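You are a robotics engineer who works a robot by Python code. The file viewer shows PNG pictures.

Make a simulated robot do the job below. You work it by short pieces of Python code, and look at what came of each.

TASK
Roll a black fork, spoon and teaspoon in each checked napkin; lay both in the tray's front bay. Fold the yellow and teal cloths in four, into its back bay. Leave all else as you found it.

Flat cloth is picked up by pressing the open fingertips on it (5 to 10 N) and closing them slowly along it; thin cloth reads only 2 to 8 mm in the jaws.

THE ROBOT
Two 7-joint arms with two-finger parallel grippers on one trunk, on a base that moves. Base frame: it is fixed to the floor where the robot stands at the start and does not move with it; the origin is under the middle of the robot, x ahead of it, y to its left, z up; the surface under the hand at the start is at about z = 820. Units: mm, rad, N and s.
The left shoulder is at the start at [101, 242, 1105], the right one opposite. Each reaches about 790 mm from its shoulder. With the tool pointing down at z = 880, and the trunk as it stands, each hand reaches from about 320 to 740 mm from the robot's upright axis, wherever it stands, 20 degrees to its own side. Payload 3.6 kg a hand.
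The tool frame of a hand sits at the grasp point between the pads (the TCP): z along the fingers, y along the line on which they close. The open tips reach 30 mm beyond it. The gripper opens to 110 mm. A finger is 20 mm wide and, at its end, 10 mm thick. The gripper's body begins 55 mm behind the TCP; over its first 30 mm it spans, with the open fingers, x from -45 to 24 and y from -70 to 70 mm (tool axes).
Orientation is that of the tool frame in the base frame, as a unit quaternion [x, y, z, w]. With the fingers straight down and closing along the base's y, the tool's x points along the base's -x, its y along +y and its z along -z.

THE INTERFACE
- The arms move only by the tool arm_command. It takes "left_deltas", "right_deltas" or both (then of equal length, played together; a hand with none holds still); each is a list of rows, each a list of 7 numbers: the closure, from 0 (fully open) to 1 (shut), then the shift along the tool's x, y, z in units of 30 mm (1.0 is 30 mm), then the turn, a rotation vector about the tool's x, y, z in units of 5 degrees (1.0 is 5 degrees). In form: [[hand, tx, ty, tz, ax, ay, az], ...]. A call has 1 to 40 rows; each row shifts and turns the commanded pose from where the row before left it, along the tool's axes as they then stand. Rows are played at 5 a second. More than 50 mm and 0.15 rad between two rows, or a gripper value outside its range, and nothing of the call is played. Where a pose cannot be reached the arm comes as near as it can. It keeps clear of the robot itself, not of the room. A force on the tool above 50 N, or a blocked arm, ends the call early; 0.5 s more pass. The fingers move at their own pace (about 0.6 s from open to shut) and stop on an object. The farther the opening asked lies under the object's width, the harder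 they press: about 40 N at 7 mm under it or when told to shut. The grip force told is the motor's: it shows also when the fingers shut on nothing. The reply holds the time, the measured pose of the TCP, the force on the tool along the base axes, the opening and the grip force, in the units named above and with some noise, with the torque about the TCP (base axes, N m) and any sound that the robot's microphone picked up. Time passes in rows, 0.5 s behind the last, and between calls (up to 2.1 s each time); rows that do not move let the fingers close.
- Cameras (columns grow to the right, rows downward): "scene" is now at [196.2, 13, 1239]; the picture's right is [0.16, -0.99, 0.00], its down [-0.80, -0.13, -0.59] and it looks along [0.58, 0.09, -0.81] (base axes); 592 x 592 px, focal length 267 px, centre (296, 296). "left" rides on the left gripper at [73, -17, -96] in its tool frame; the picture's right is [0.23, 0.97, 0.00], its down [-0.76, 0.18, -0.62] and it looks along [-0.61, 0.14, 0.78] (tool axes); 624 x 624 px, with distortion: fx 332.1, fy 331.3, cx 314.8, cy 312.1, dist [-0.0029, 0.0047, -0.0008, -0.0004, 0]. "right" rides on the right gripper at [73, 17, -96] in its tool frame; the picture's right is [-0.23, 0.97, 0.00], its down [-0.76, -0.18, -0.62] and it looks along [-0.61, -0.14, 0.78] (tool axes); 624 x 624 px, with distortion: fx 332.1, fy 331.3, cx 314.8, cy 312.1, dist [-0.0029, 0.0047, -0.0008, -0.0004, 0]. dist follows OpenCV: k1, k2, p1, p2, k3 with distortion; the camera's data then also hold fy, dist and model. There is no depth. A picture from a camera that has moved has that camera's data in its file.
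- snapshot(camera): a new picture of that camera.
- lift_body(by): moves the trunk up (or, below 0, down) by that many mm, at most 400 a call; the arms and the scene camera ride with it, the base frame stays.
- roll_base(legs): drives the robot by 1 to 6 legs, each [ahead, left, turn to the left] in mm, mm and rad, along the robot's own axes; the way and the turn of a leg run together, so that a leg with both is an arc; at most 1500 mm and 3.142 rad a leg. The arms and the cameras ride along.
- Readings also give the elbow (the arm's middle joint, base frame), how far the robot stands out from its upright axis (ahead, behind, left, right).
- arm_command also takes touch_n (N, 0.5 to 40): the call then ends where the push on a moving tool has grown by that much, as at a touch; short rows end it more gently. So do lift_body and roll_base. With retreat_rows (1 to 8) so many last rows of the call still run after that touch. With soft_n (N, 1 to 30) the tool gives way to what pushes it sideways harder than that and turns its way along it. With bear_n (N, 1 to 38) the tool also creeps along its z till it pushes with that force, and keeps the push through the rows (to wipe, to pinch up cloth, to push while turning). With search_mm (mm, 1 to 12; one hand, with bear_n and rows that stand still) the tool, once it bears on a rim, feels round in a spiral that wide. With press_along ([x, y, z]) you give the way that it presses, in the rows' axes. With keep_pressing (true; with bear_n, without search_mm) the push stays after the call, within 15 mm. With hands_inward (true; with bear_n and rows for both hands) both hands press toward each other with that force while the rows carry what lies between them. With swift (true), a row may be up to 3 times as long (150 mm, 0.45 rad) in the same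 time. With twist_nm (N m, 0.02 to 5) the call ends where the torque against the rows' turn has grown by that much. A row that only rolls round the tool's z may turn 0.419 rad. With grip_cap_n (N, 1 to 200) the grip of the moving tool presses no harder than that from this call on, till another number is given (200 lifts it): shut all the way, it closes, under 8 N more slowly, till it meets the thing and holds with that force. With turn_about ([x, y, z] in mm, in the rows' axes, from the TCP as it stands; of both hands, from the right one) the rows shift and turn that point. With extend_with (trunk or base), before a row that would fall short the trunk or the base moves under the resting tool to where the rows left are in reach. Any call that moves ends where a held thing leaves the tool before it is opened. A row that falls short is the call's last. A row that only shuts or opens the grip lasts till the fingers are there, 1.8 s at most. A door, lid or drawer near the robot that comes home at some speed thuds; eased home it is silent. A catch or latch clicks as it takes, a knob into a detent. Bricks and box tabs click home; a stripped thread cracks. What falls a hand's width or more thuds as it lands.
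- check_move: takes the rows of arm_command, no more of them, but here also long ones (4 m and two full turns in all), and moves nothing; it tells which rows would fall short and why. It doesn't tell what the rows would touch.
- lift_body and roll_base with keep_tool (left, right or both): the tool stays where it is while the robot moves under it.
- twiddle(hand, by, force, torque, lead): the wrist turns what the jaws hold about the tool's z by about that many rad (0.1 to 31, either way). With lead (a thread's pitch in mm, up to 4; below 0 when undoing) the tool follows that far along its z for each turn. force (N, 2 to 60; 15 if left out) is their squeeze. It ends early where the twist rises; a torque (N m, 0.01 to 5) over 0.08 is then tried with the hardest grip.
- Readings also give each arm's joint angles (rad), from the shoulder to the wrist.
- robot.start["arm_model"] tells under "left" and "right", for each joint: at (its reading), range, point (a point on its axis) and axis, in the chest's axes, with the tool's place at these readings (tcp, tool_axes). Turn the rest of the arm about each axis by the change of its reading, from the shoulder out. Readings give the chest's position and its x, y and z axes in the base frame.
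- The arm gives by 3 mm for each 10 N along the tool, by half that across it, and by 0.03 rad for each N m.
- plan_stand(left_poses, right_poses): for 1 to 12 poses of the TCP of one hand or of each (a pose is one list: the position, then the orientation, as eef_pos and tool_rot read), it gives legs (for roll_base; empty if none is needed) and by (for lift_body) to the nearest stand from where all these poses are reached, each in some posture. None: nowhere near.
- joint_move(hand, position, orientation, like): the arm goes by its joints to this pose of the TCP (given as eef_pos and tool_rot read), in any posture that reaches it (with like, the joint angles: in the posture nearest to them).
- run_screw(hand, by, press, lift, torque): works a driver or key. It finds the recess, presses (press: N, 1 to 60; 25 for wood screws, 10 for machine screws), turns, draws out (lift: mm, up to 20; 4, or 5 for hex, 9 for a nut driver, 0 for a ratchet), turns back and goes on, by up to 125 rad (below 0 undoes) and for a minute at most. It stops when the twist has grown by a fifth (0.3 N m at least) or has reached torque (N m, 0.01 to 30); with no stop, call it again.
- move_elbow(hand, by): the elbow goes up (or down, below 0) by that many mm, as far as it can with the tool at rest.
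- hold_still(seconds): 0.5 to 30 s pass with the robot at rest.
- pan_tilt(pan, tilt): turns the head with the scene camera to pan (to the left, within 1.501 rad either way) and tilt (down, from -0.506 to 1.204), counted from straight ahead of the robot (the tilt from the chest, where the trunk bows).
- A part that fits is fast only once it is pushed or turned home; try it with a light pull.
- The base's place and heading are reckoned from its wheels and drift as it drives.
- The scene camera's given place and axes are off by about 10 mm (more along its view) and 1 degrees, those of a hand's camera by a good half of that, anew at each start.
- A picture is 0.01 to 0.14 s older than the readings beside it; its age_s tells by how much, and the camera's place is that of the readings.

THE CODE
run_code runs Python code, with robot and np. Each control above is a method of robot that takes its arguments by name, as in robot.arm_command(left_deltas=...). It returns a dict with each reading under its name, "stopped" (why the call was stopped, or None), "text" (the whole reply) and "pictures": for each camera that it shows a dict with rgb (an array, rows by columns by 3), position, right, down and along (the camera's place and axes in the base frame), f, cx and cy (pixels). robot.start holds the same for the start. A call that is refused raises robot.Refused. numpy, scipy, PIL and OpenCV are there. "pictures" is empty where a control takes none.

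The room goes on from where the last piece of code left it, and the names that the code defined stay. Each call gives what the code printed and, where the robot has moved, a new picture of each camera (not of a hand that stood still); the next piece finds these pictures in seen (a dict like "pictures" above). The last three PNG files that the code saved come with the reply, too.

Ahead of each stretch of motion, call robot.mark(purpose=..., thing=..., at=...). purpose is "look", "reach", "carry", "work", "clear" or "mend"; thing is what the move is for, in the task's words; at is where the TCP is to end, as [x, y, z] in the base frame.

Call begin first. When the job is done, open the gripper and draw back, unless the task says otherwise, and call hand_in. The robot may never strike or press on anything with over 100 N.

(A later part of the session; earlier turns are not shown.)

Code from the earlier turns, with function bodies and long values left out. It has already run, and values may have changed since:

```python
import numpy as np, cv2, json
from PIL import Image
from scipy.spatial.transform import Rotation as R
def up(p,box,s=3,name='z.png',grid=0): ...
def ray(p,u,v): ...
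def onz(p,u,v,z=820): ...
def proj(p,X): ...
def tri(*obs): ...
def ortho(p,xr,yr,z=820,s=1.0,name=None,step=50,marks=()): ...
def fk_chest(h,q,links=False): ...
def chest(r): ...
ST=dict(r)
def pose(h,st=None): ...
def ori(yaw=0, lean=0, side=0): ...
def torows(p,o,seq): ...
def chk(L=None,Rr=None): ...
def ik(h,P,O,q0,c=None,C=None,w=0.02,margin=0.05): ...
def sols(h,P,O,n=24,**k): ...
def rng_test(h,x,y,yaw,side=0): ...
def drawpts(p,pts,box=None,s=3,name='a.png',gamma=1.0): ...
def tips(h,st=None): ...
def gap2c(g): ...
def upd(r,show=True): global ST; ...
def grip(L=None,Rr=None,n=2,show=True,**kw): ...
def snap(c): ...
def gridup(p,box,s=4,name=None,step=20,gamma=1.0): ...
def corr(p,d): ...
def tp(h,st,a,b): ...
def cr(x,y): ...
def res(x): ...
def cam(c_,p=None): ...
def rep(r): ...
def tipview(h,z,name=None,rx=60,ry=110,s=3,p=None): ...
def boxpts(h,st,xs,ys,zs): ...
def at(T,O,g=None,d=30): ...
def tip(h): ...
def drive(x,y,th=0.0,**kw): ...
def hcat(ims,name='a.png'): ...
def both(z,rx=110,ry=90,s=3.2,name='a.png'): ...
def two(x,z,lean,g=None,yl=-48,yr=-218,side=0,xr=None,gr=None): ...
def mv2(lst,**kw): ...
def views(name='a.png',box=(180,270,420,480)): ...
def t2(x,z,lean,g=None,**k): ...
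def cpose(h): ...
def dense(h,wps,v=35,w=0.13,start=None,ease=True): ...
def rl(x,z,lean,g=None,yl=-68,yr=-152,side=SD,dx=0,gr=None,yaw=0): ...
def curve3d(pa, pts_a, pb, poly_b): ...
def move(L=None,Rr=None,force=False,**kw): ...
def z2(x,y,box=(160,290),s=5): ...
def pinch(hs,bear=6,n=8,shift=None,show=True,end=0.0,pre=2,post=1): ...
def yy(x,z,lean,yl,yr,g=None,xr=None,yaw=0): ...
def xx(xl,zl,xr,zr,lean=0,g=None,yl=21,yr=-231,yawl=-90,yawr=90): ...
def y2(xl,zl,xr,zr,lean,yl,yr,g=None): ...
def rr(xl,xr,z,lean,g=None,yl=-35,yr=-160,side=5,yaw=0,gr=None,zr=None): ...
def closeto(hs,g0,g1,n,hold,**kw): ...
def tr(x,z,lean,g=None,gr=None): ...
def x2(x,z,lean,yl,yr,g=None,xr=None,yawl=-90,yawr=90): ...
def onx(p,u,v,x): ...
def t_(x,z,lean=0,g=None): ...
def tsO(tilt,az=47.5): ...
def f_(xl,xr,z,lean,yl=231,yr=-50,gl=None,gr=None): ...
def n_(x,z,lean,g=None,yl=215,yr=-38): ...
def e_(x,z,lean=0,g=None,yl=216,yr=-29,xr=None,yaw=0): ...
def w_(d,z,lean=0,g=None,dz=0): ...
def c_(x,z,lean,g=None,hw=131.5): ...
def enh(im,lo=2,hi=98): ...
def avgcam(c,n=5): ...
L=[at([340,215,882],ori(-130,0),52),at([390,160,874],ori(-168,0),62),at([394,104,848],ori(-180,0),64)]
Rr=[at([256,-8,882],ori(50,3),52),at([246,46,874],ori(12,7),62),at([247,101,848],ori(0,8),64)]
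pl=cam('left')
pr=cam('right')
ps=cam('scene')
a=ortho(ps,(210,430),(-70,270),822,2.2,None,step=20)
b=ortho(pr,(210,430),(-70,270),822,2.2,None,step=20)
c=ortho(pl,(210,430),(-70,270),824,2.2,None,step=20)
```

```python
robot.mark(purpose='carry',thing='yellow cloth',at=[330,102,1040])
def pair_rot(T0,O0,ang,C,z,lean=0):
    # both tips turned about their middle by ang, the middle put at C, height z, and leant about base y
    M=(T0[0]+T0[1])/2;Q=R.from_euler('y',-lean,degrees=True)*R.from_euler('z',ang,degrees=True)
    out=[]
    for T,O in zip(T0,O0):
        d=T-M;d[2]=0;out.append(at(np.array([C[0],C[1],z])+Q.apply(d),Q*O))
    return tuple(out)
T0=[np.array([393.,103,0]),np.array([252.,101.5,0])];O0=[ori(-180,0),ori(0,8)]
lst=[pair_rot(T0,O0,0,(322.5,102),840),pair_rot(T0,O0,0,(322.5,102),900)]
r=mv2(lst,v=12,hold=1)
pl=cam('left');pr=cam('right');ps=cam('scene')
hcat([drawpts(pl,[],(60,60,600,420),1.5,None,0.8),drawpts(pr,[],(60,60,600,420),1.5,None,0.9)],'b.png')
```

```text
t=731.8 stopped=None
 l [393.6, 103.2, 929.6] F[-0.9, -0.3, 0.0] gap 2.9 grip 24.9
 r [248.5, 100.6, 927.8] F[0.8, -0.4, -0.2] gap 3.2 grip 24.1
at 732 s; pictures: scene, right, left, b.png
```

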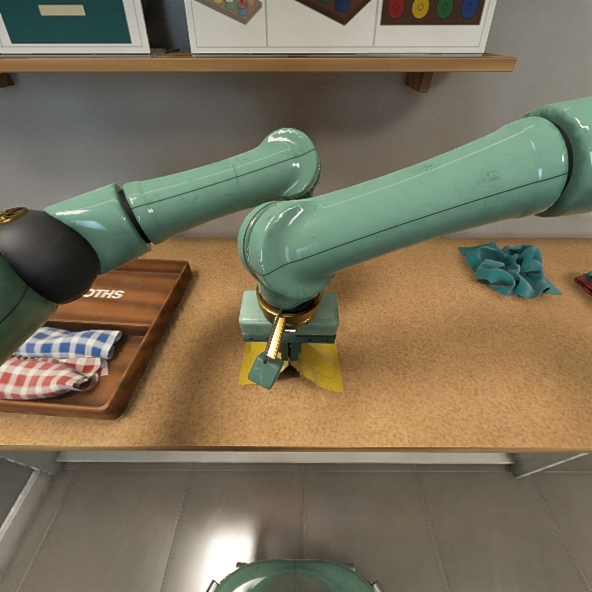

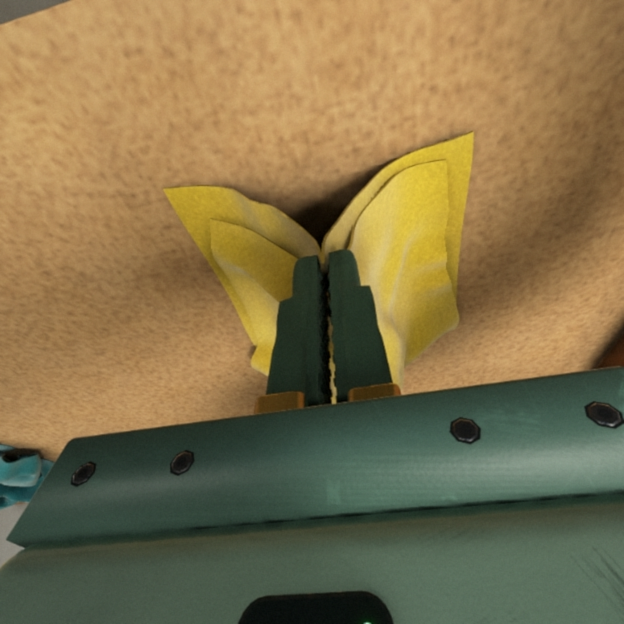

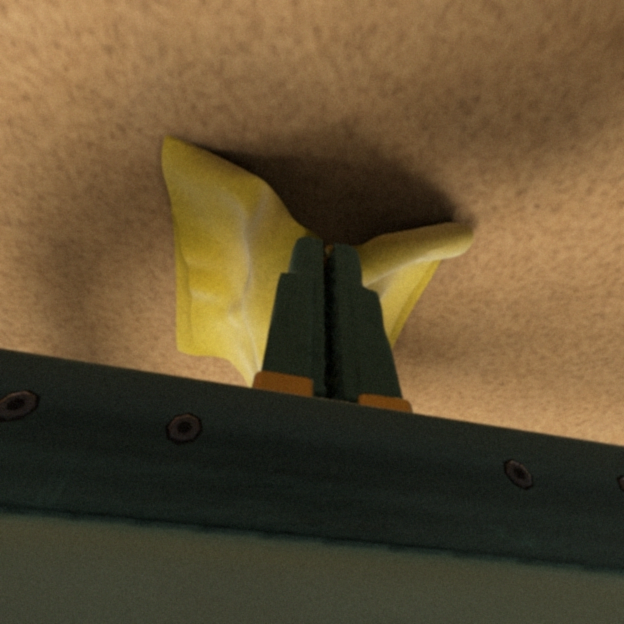

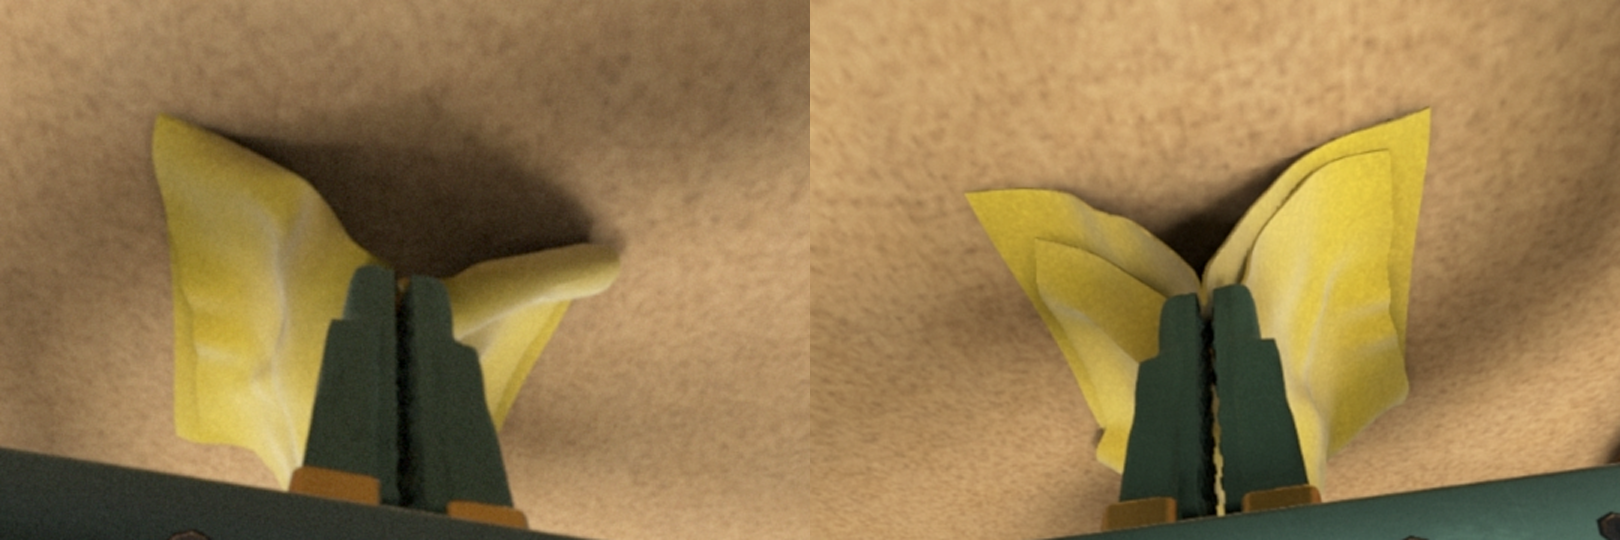

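```python
lst=[pair_rot(T0,O0,6,(322,102),950),pair_rot(T0,O0,32,(320,102),990),pair_rot(T0,O0,62,(318,100),1012),pair_rot(T0,O0,88,(315,98),1020)]
r=mv2(lst,v=22,w=0.12,hold=2)
pl=cam('left');pr=cam('right');ps=cam('scene')
hcat([drawpts(pl,[],(60,40,600,420),1.5,None,0.8),drawpts(pr,[],(60,40,600,420),1.5,None,0.9)],'b.png')
up(ps,(190,220,410,390),5,'c.png');print(tip('left'),tip('right'),ST['left_elbow'],ST['right_elbow'])
```

```text
t=735.5 stopped=None
 l [316.8, 169.0, 1049.9] F[-0.4, -0.4, -0.3] gap 2.9 grip 25.1
 r [312.8, 23.7, 1050.3] F[-0.1, -0.7, -0.2] gap 3.2 grip 24.3
[ 316.79832015  168.9151678  1019.90011999] [ 313.08741724   27.80287207 1020.58327353] [190.0, 429.9, 1241.2] [210.2, -264.9, 1170.0]
at 736 s; pictures: scene, right, left, b.png, c.png
```

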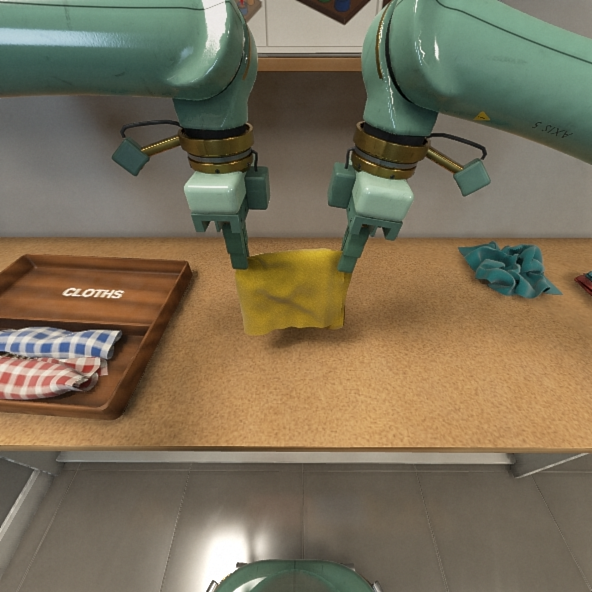

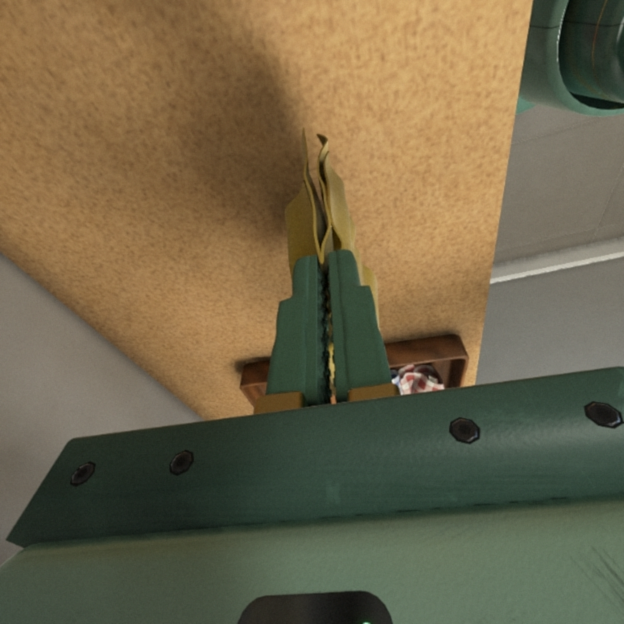

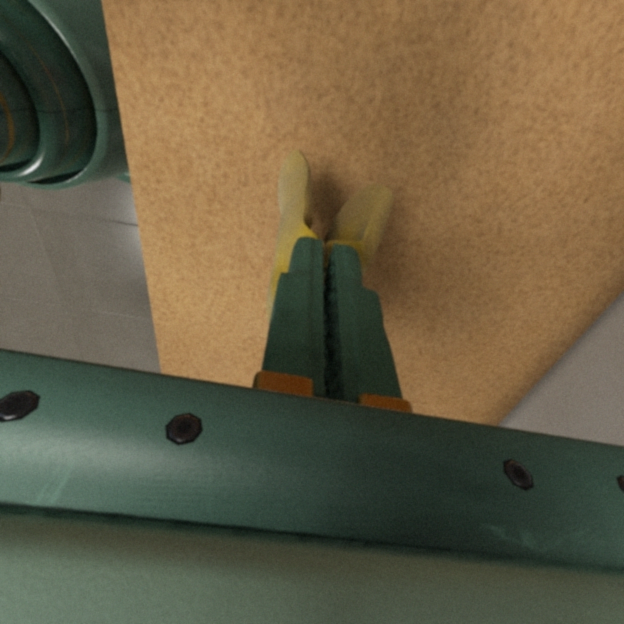

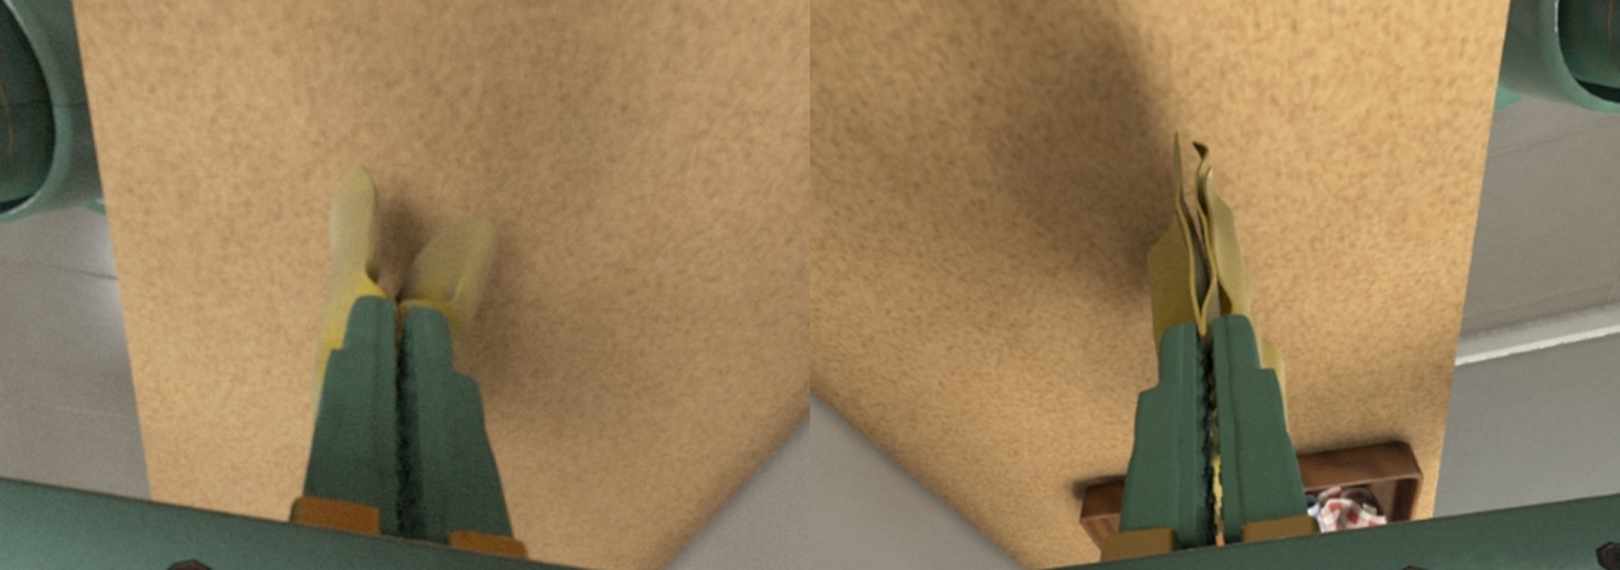

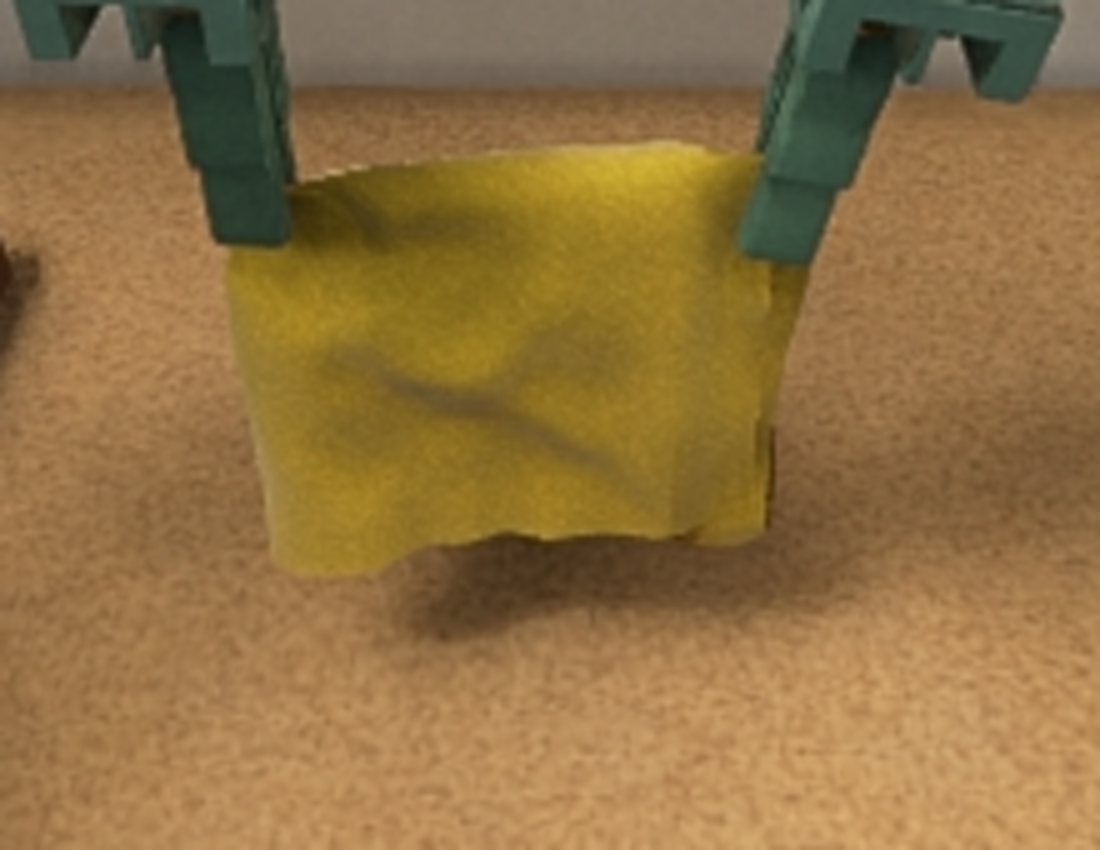

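```python
robot.mark(purpose='carry',thing='yellow cloth',at=[330,570,1050])
r=drive(-158,572,0.0)
pl=cam('left');pr=cam('right');ps=cam('scene')
a=ortho(pl,(300,560),(560,790),858,2.6,None,step=20);b=ortho(ps,(300,560),(330,790),858,2.6,None,step=20);hcat([a,b],'a.png')
print(tip('left'),tip('right'),ST['left_elbow'])
```

```text
t=738.9 stopped=None
 l [339.4, 621.6, 1049.8] F[-0.3, -0.3, -0.1] gap 2.9 grip 24.9
 r [333.0, 476.1, 1050.3] F[0.0, -0.4, -0.2] gap 3.2 grip 25.0
[-148.5, 551.8, -0.006]
[ 339.39796057  621.51518358 1019.80011997] [ 333.3634588   480.15640195 1020.57772719] [217.0, 883.9, 1241.1]
at 739 s; pictures: scene, right, left, a.png
```

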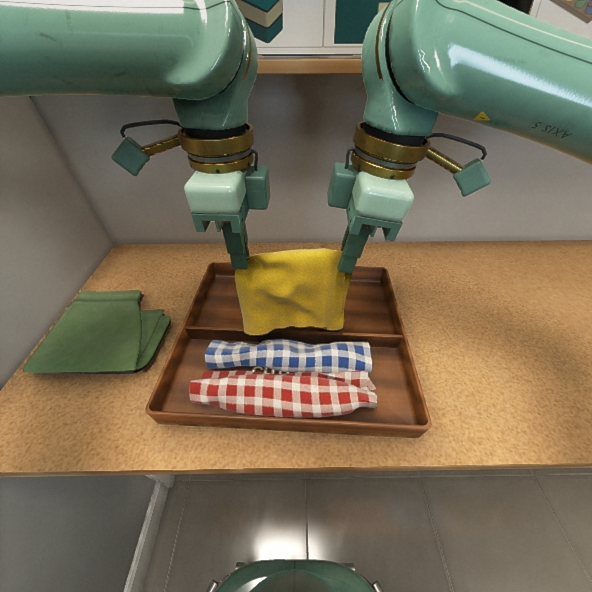

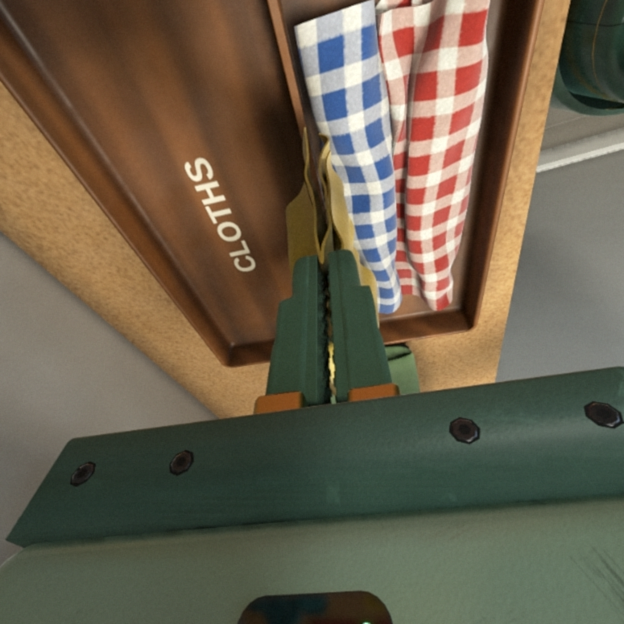

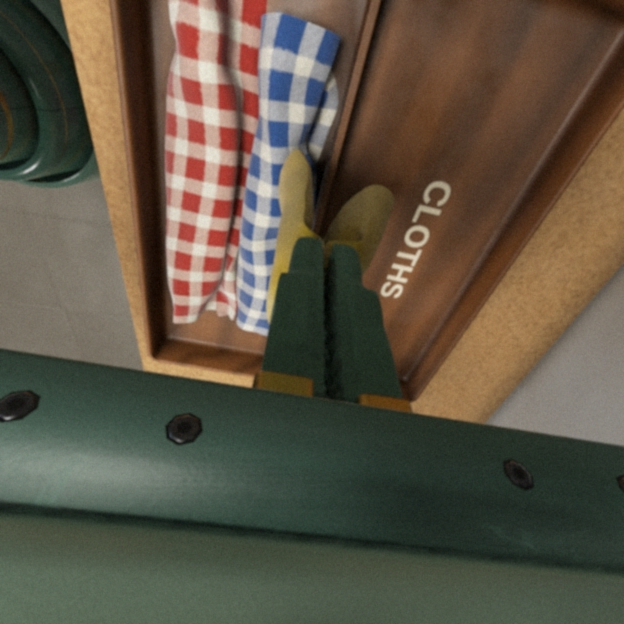

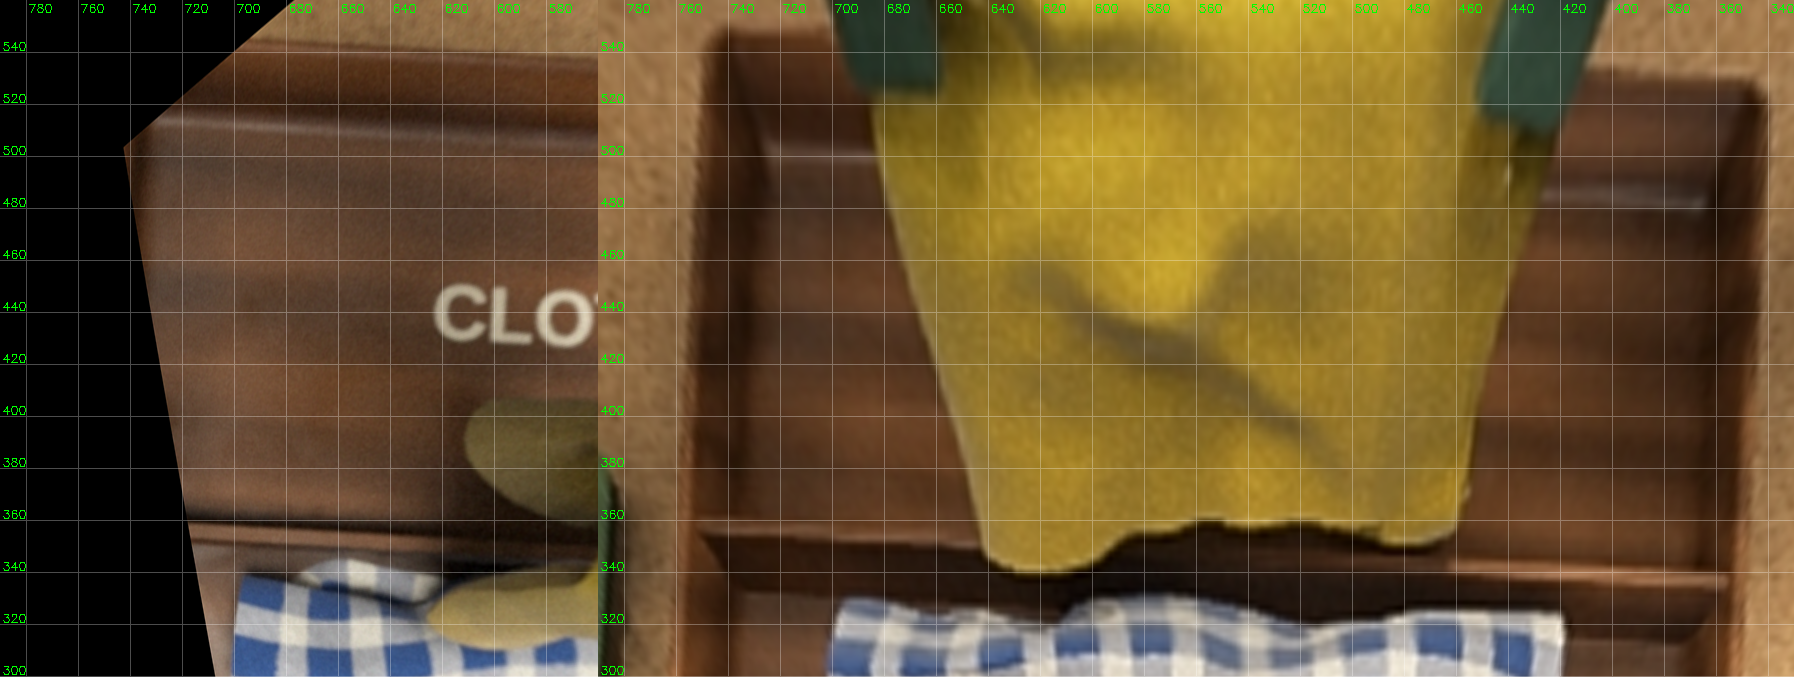

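```python
robot.mark(purpose='carry',thing='yellow cloth',at=[485,650,860])
def p_(x,z,y=649,lean=0): return pair_rot(T0,O0,87.2,(x,y),z,lean)
lst=[p_(305,1008,610),p_(292,985,645),p_(312,966),p_(345,948),p_(385,925),p_(425,896),p_(460,864),p_(478,846)]
r=mv2(lst,v=20,hold=2)
pl=cam('left');pr=cam('right');ps=cam('scene')
hcat([drawpts(pl,[],(0,40,600,420),1.4,None,0.7),drawpts(pr,[],(60,40,624,420),1.4,None,0.8)],'b.png')
up(ps,(150,240,410,400),5,'c.png');print(tip('left'),tip('right'),ST['left_elbow'])
```

```text
t=743.2 stopped=None
 l [480.8, 719.1, 876.0] F[-0.6, -0.1, 0.6] gap 2.9 grip 25.5
 r [475.4, 573.2, 876.1] F[-0.3, -0.8, 0.0] gap 3.2 grip 24.6
[480.8 719.1 846. ] [475.58347524 577.42676365 846.39981808] [247.0, 886.1, 1105.0]
at 743 s; pictures: scene, right, left, b.png, c.png
```

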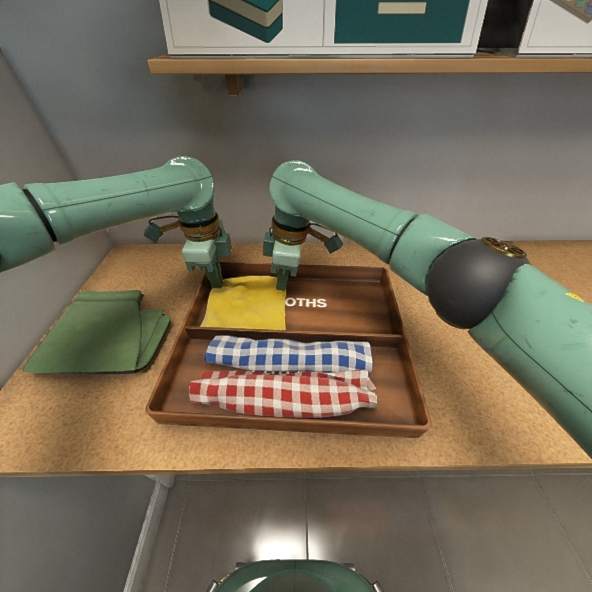

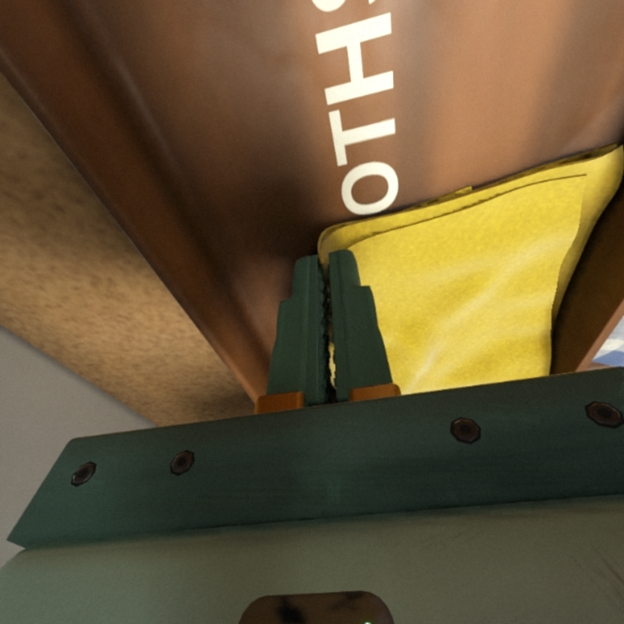

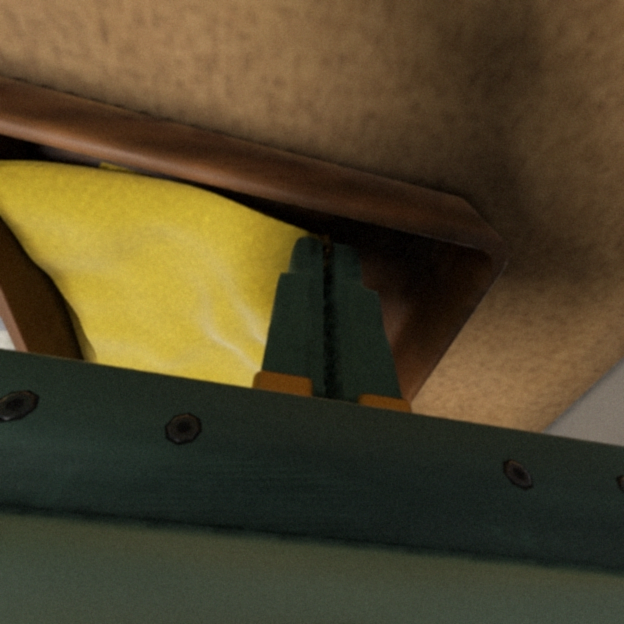

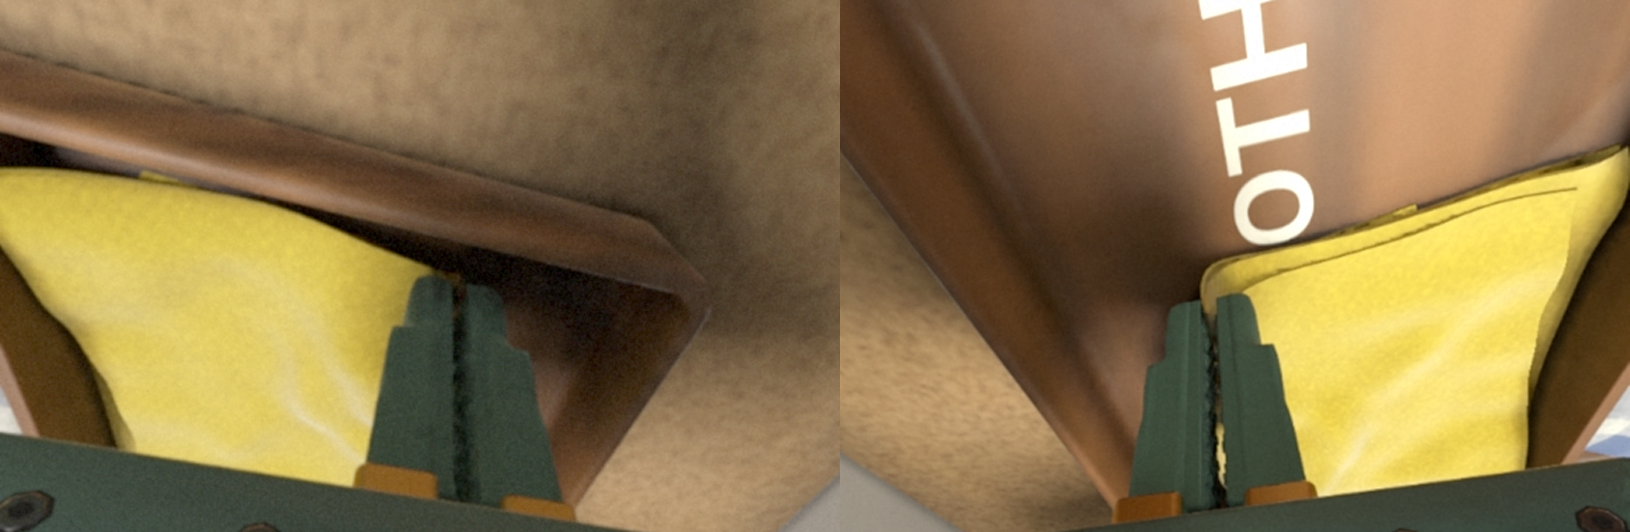

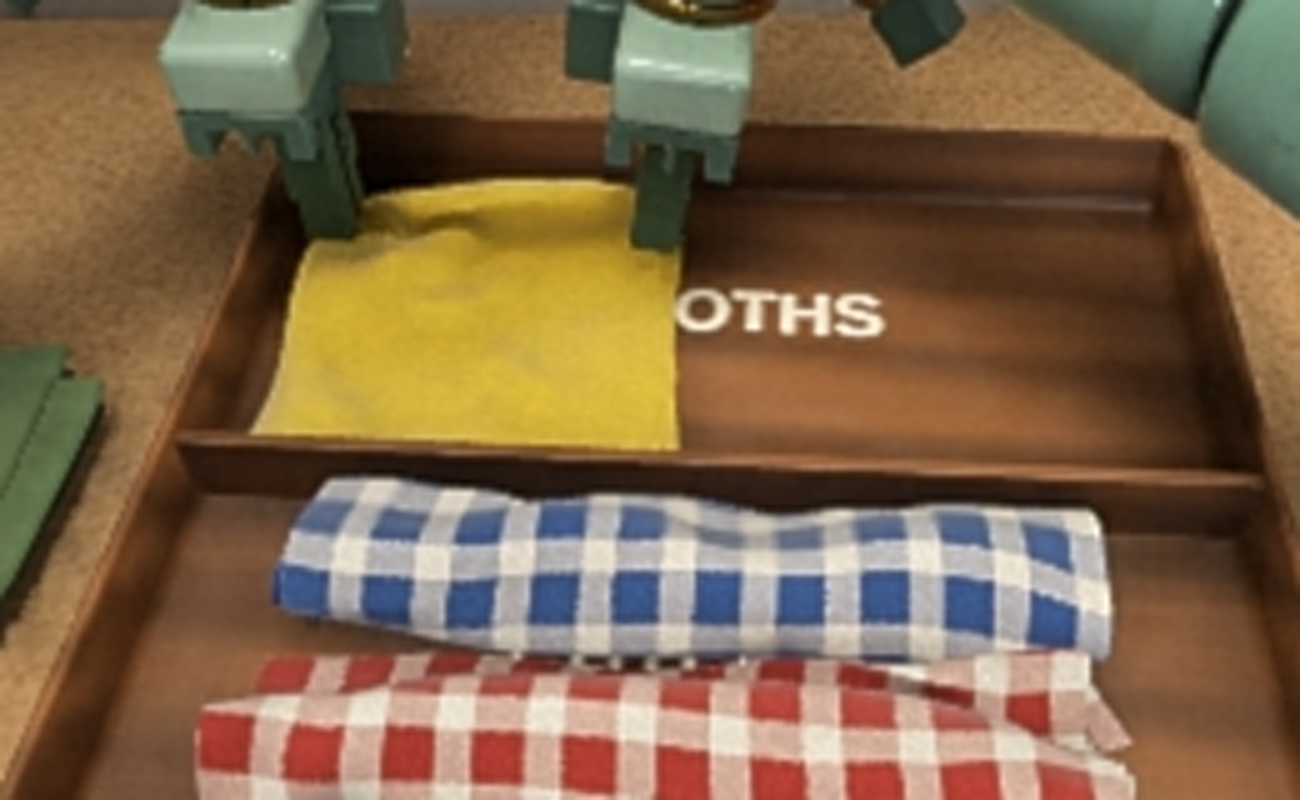

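```python
pr=avgcam('right',4);pl=avgcam('left',4)
a=drawpts(pr,[],(300,130,624,280),4.6,None,0.8);b=drawpts(pl,[],(0,130,324,280),4.6,None,0.7)
Image.fromarray(np.vstack([a,b])).save('a.png')
print(onz(pr,470,188,824),onz(pr,622,146,826),onz(pr,586,176,828),onz(pl,100,164,824))
```

```text
[409.59311128 568.3472438  824.        ] [354.94043842 565.86601864 826.        ] [366.06613903 573.7672894  828.        ] [389.36484661 736.08967784 824.        ]
at 743 s; pictures: a.png
```

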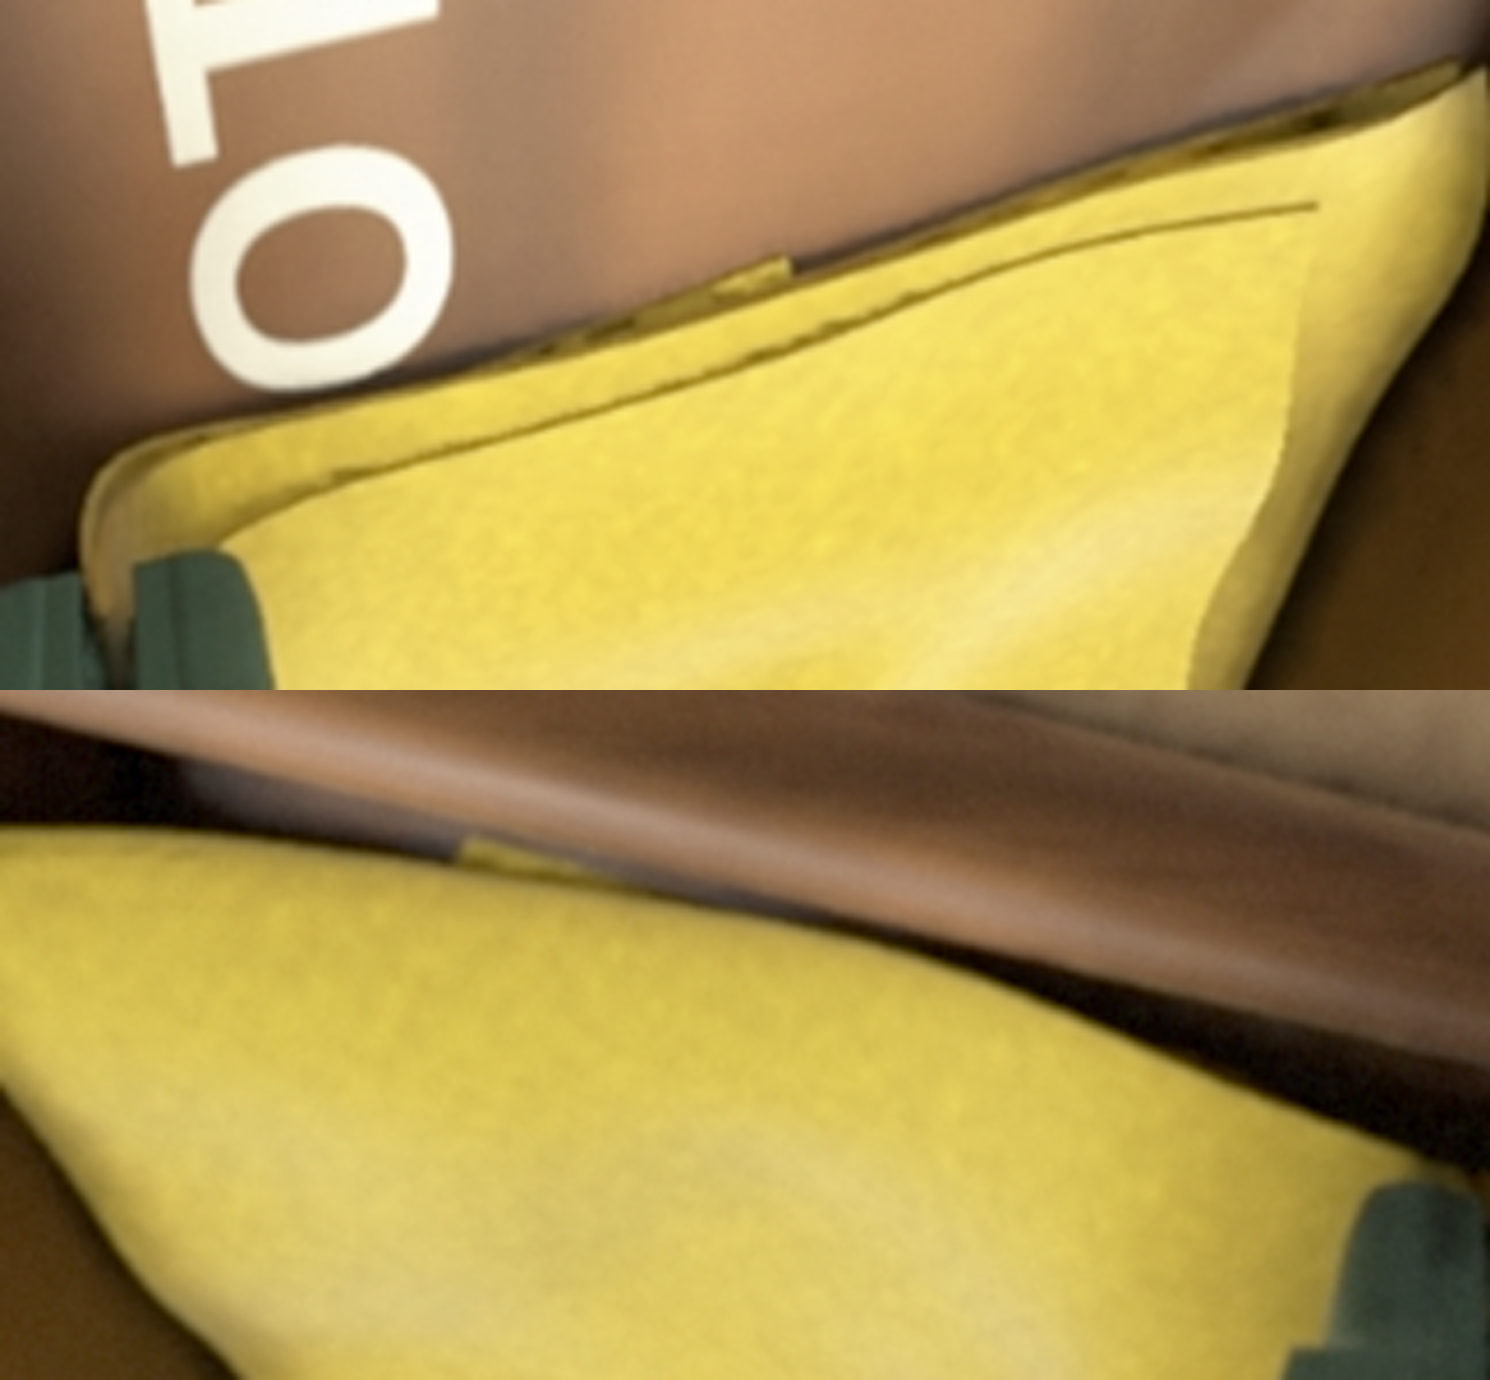

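```python
robot.mark(purpose='mend',thing='yellow cloth',at=[440,650,935])
r=mv2([p_(463,872),p_(440,905)],v=12,hold=2)
pr=avgcam('right',2);pl=avgcam('left',2)
a=drawpts(pr,[],(270,100,594,290),4,None,0.8);b=drawpts(pl,[],(30,100,354,290),4,None,0.7)
Image.fromarray(np.vstack([a,b])).save('a.png')
```

```text
t=745.0 stopped=None
 l [442.6, 720.1, 934.7] F[-0.2, 0.0, 0.1] gap 2.9 grip 24.5
 r [436.9, 575.3, 934.5] F[-0.1, -0.9, -0.3] gap 3.2 grip 24.5
at 745 s; pictures: scene, right, left, a.png
```

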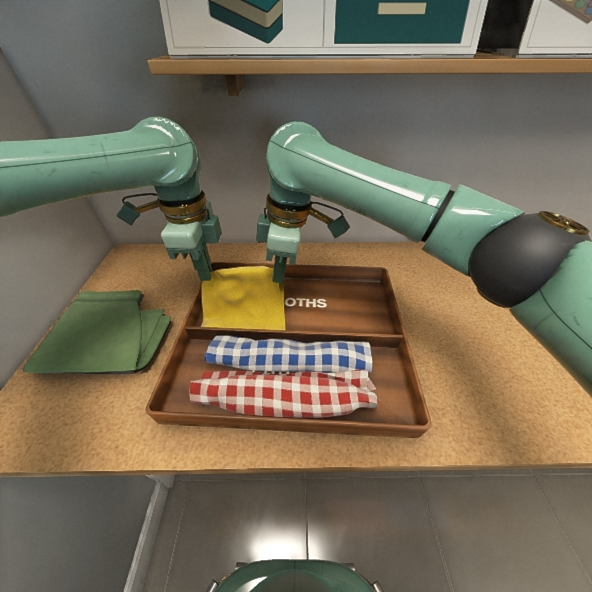

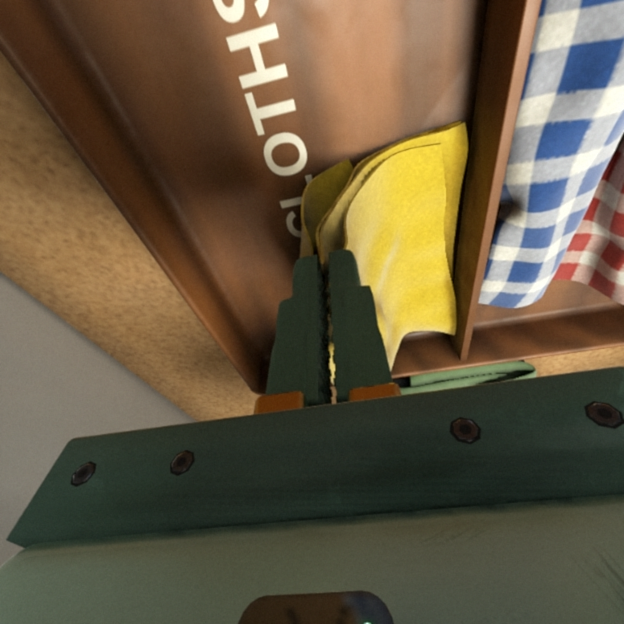

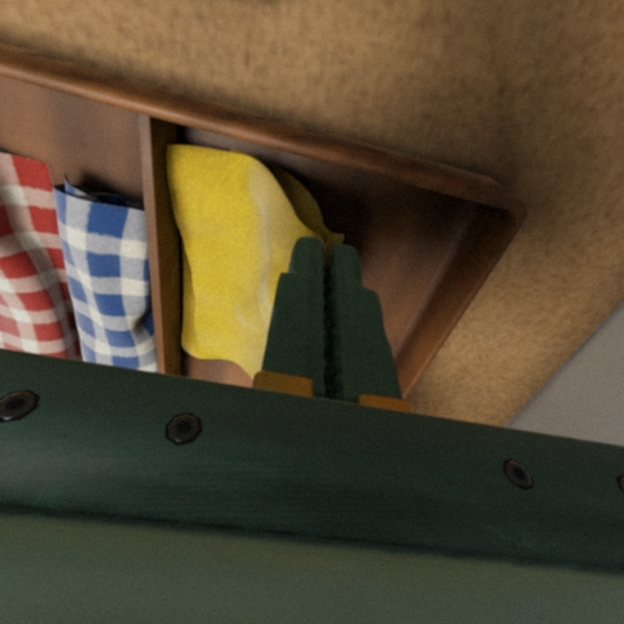

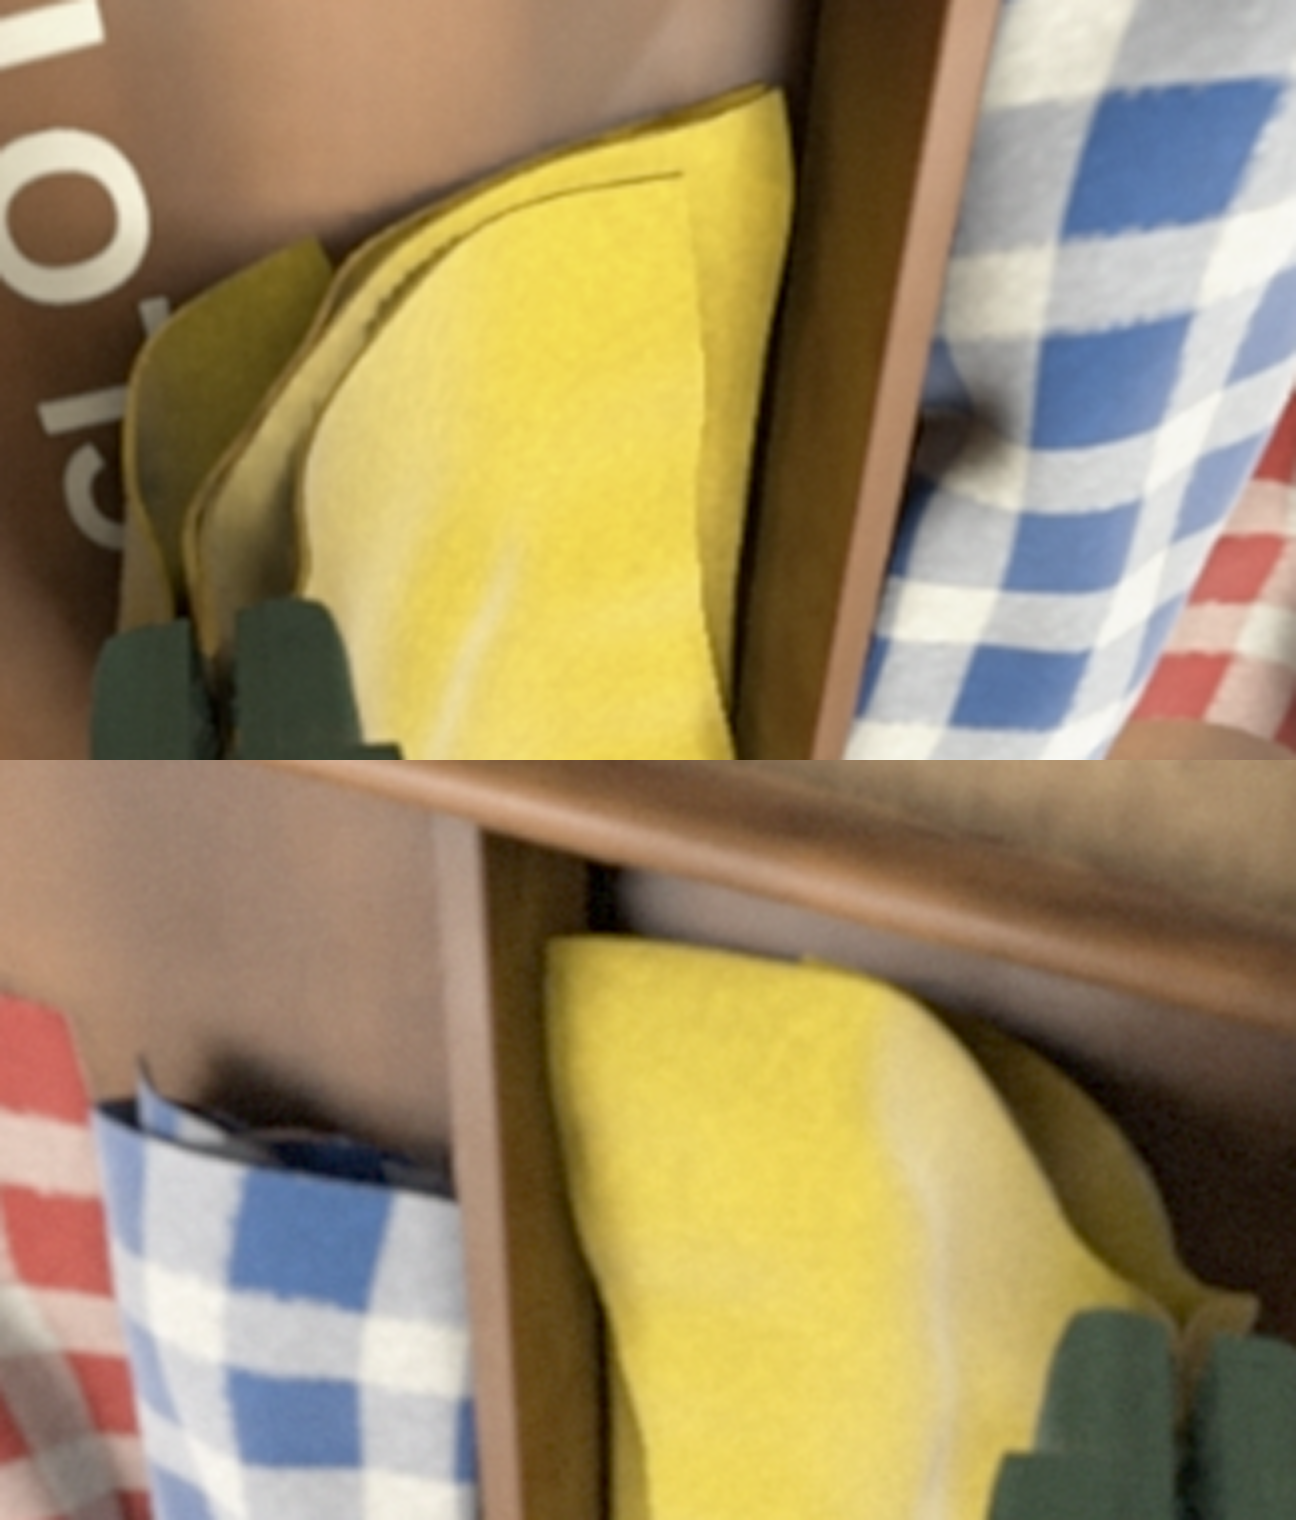

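```python
r=mv2([p_(420,945),p_(380,990),p_(325,996),p_(298,982),p_(300,960),p_(324,939),p_(362,917),p_(405,895)],v=18,hold=1)
pr=cam('right');pl=cam('left')
a=drawpts(pr,[],(270,100,594,290),4,None,0.8);b=drawpts(pl,[],(30,100,354,290),4,None,0.7)
Image.fromarray(np.vstack([a,b])).save('a.png')
```

```text
t=749.4 stopped=None
 l [408.2, 719.6, 925.8] F[-0.5, -0.3, 0.0] gap 2.9 grip 25.0
 r [402.1, 574.6, 924.7] F[-0.3, -0.8, 0.0] gap 3.2 grip 24.2
at 749 s; pictures: scene, right, left, a.png
```

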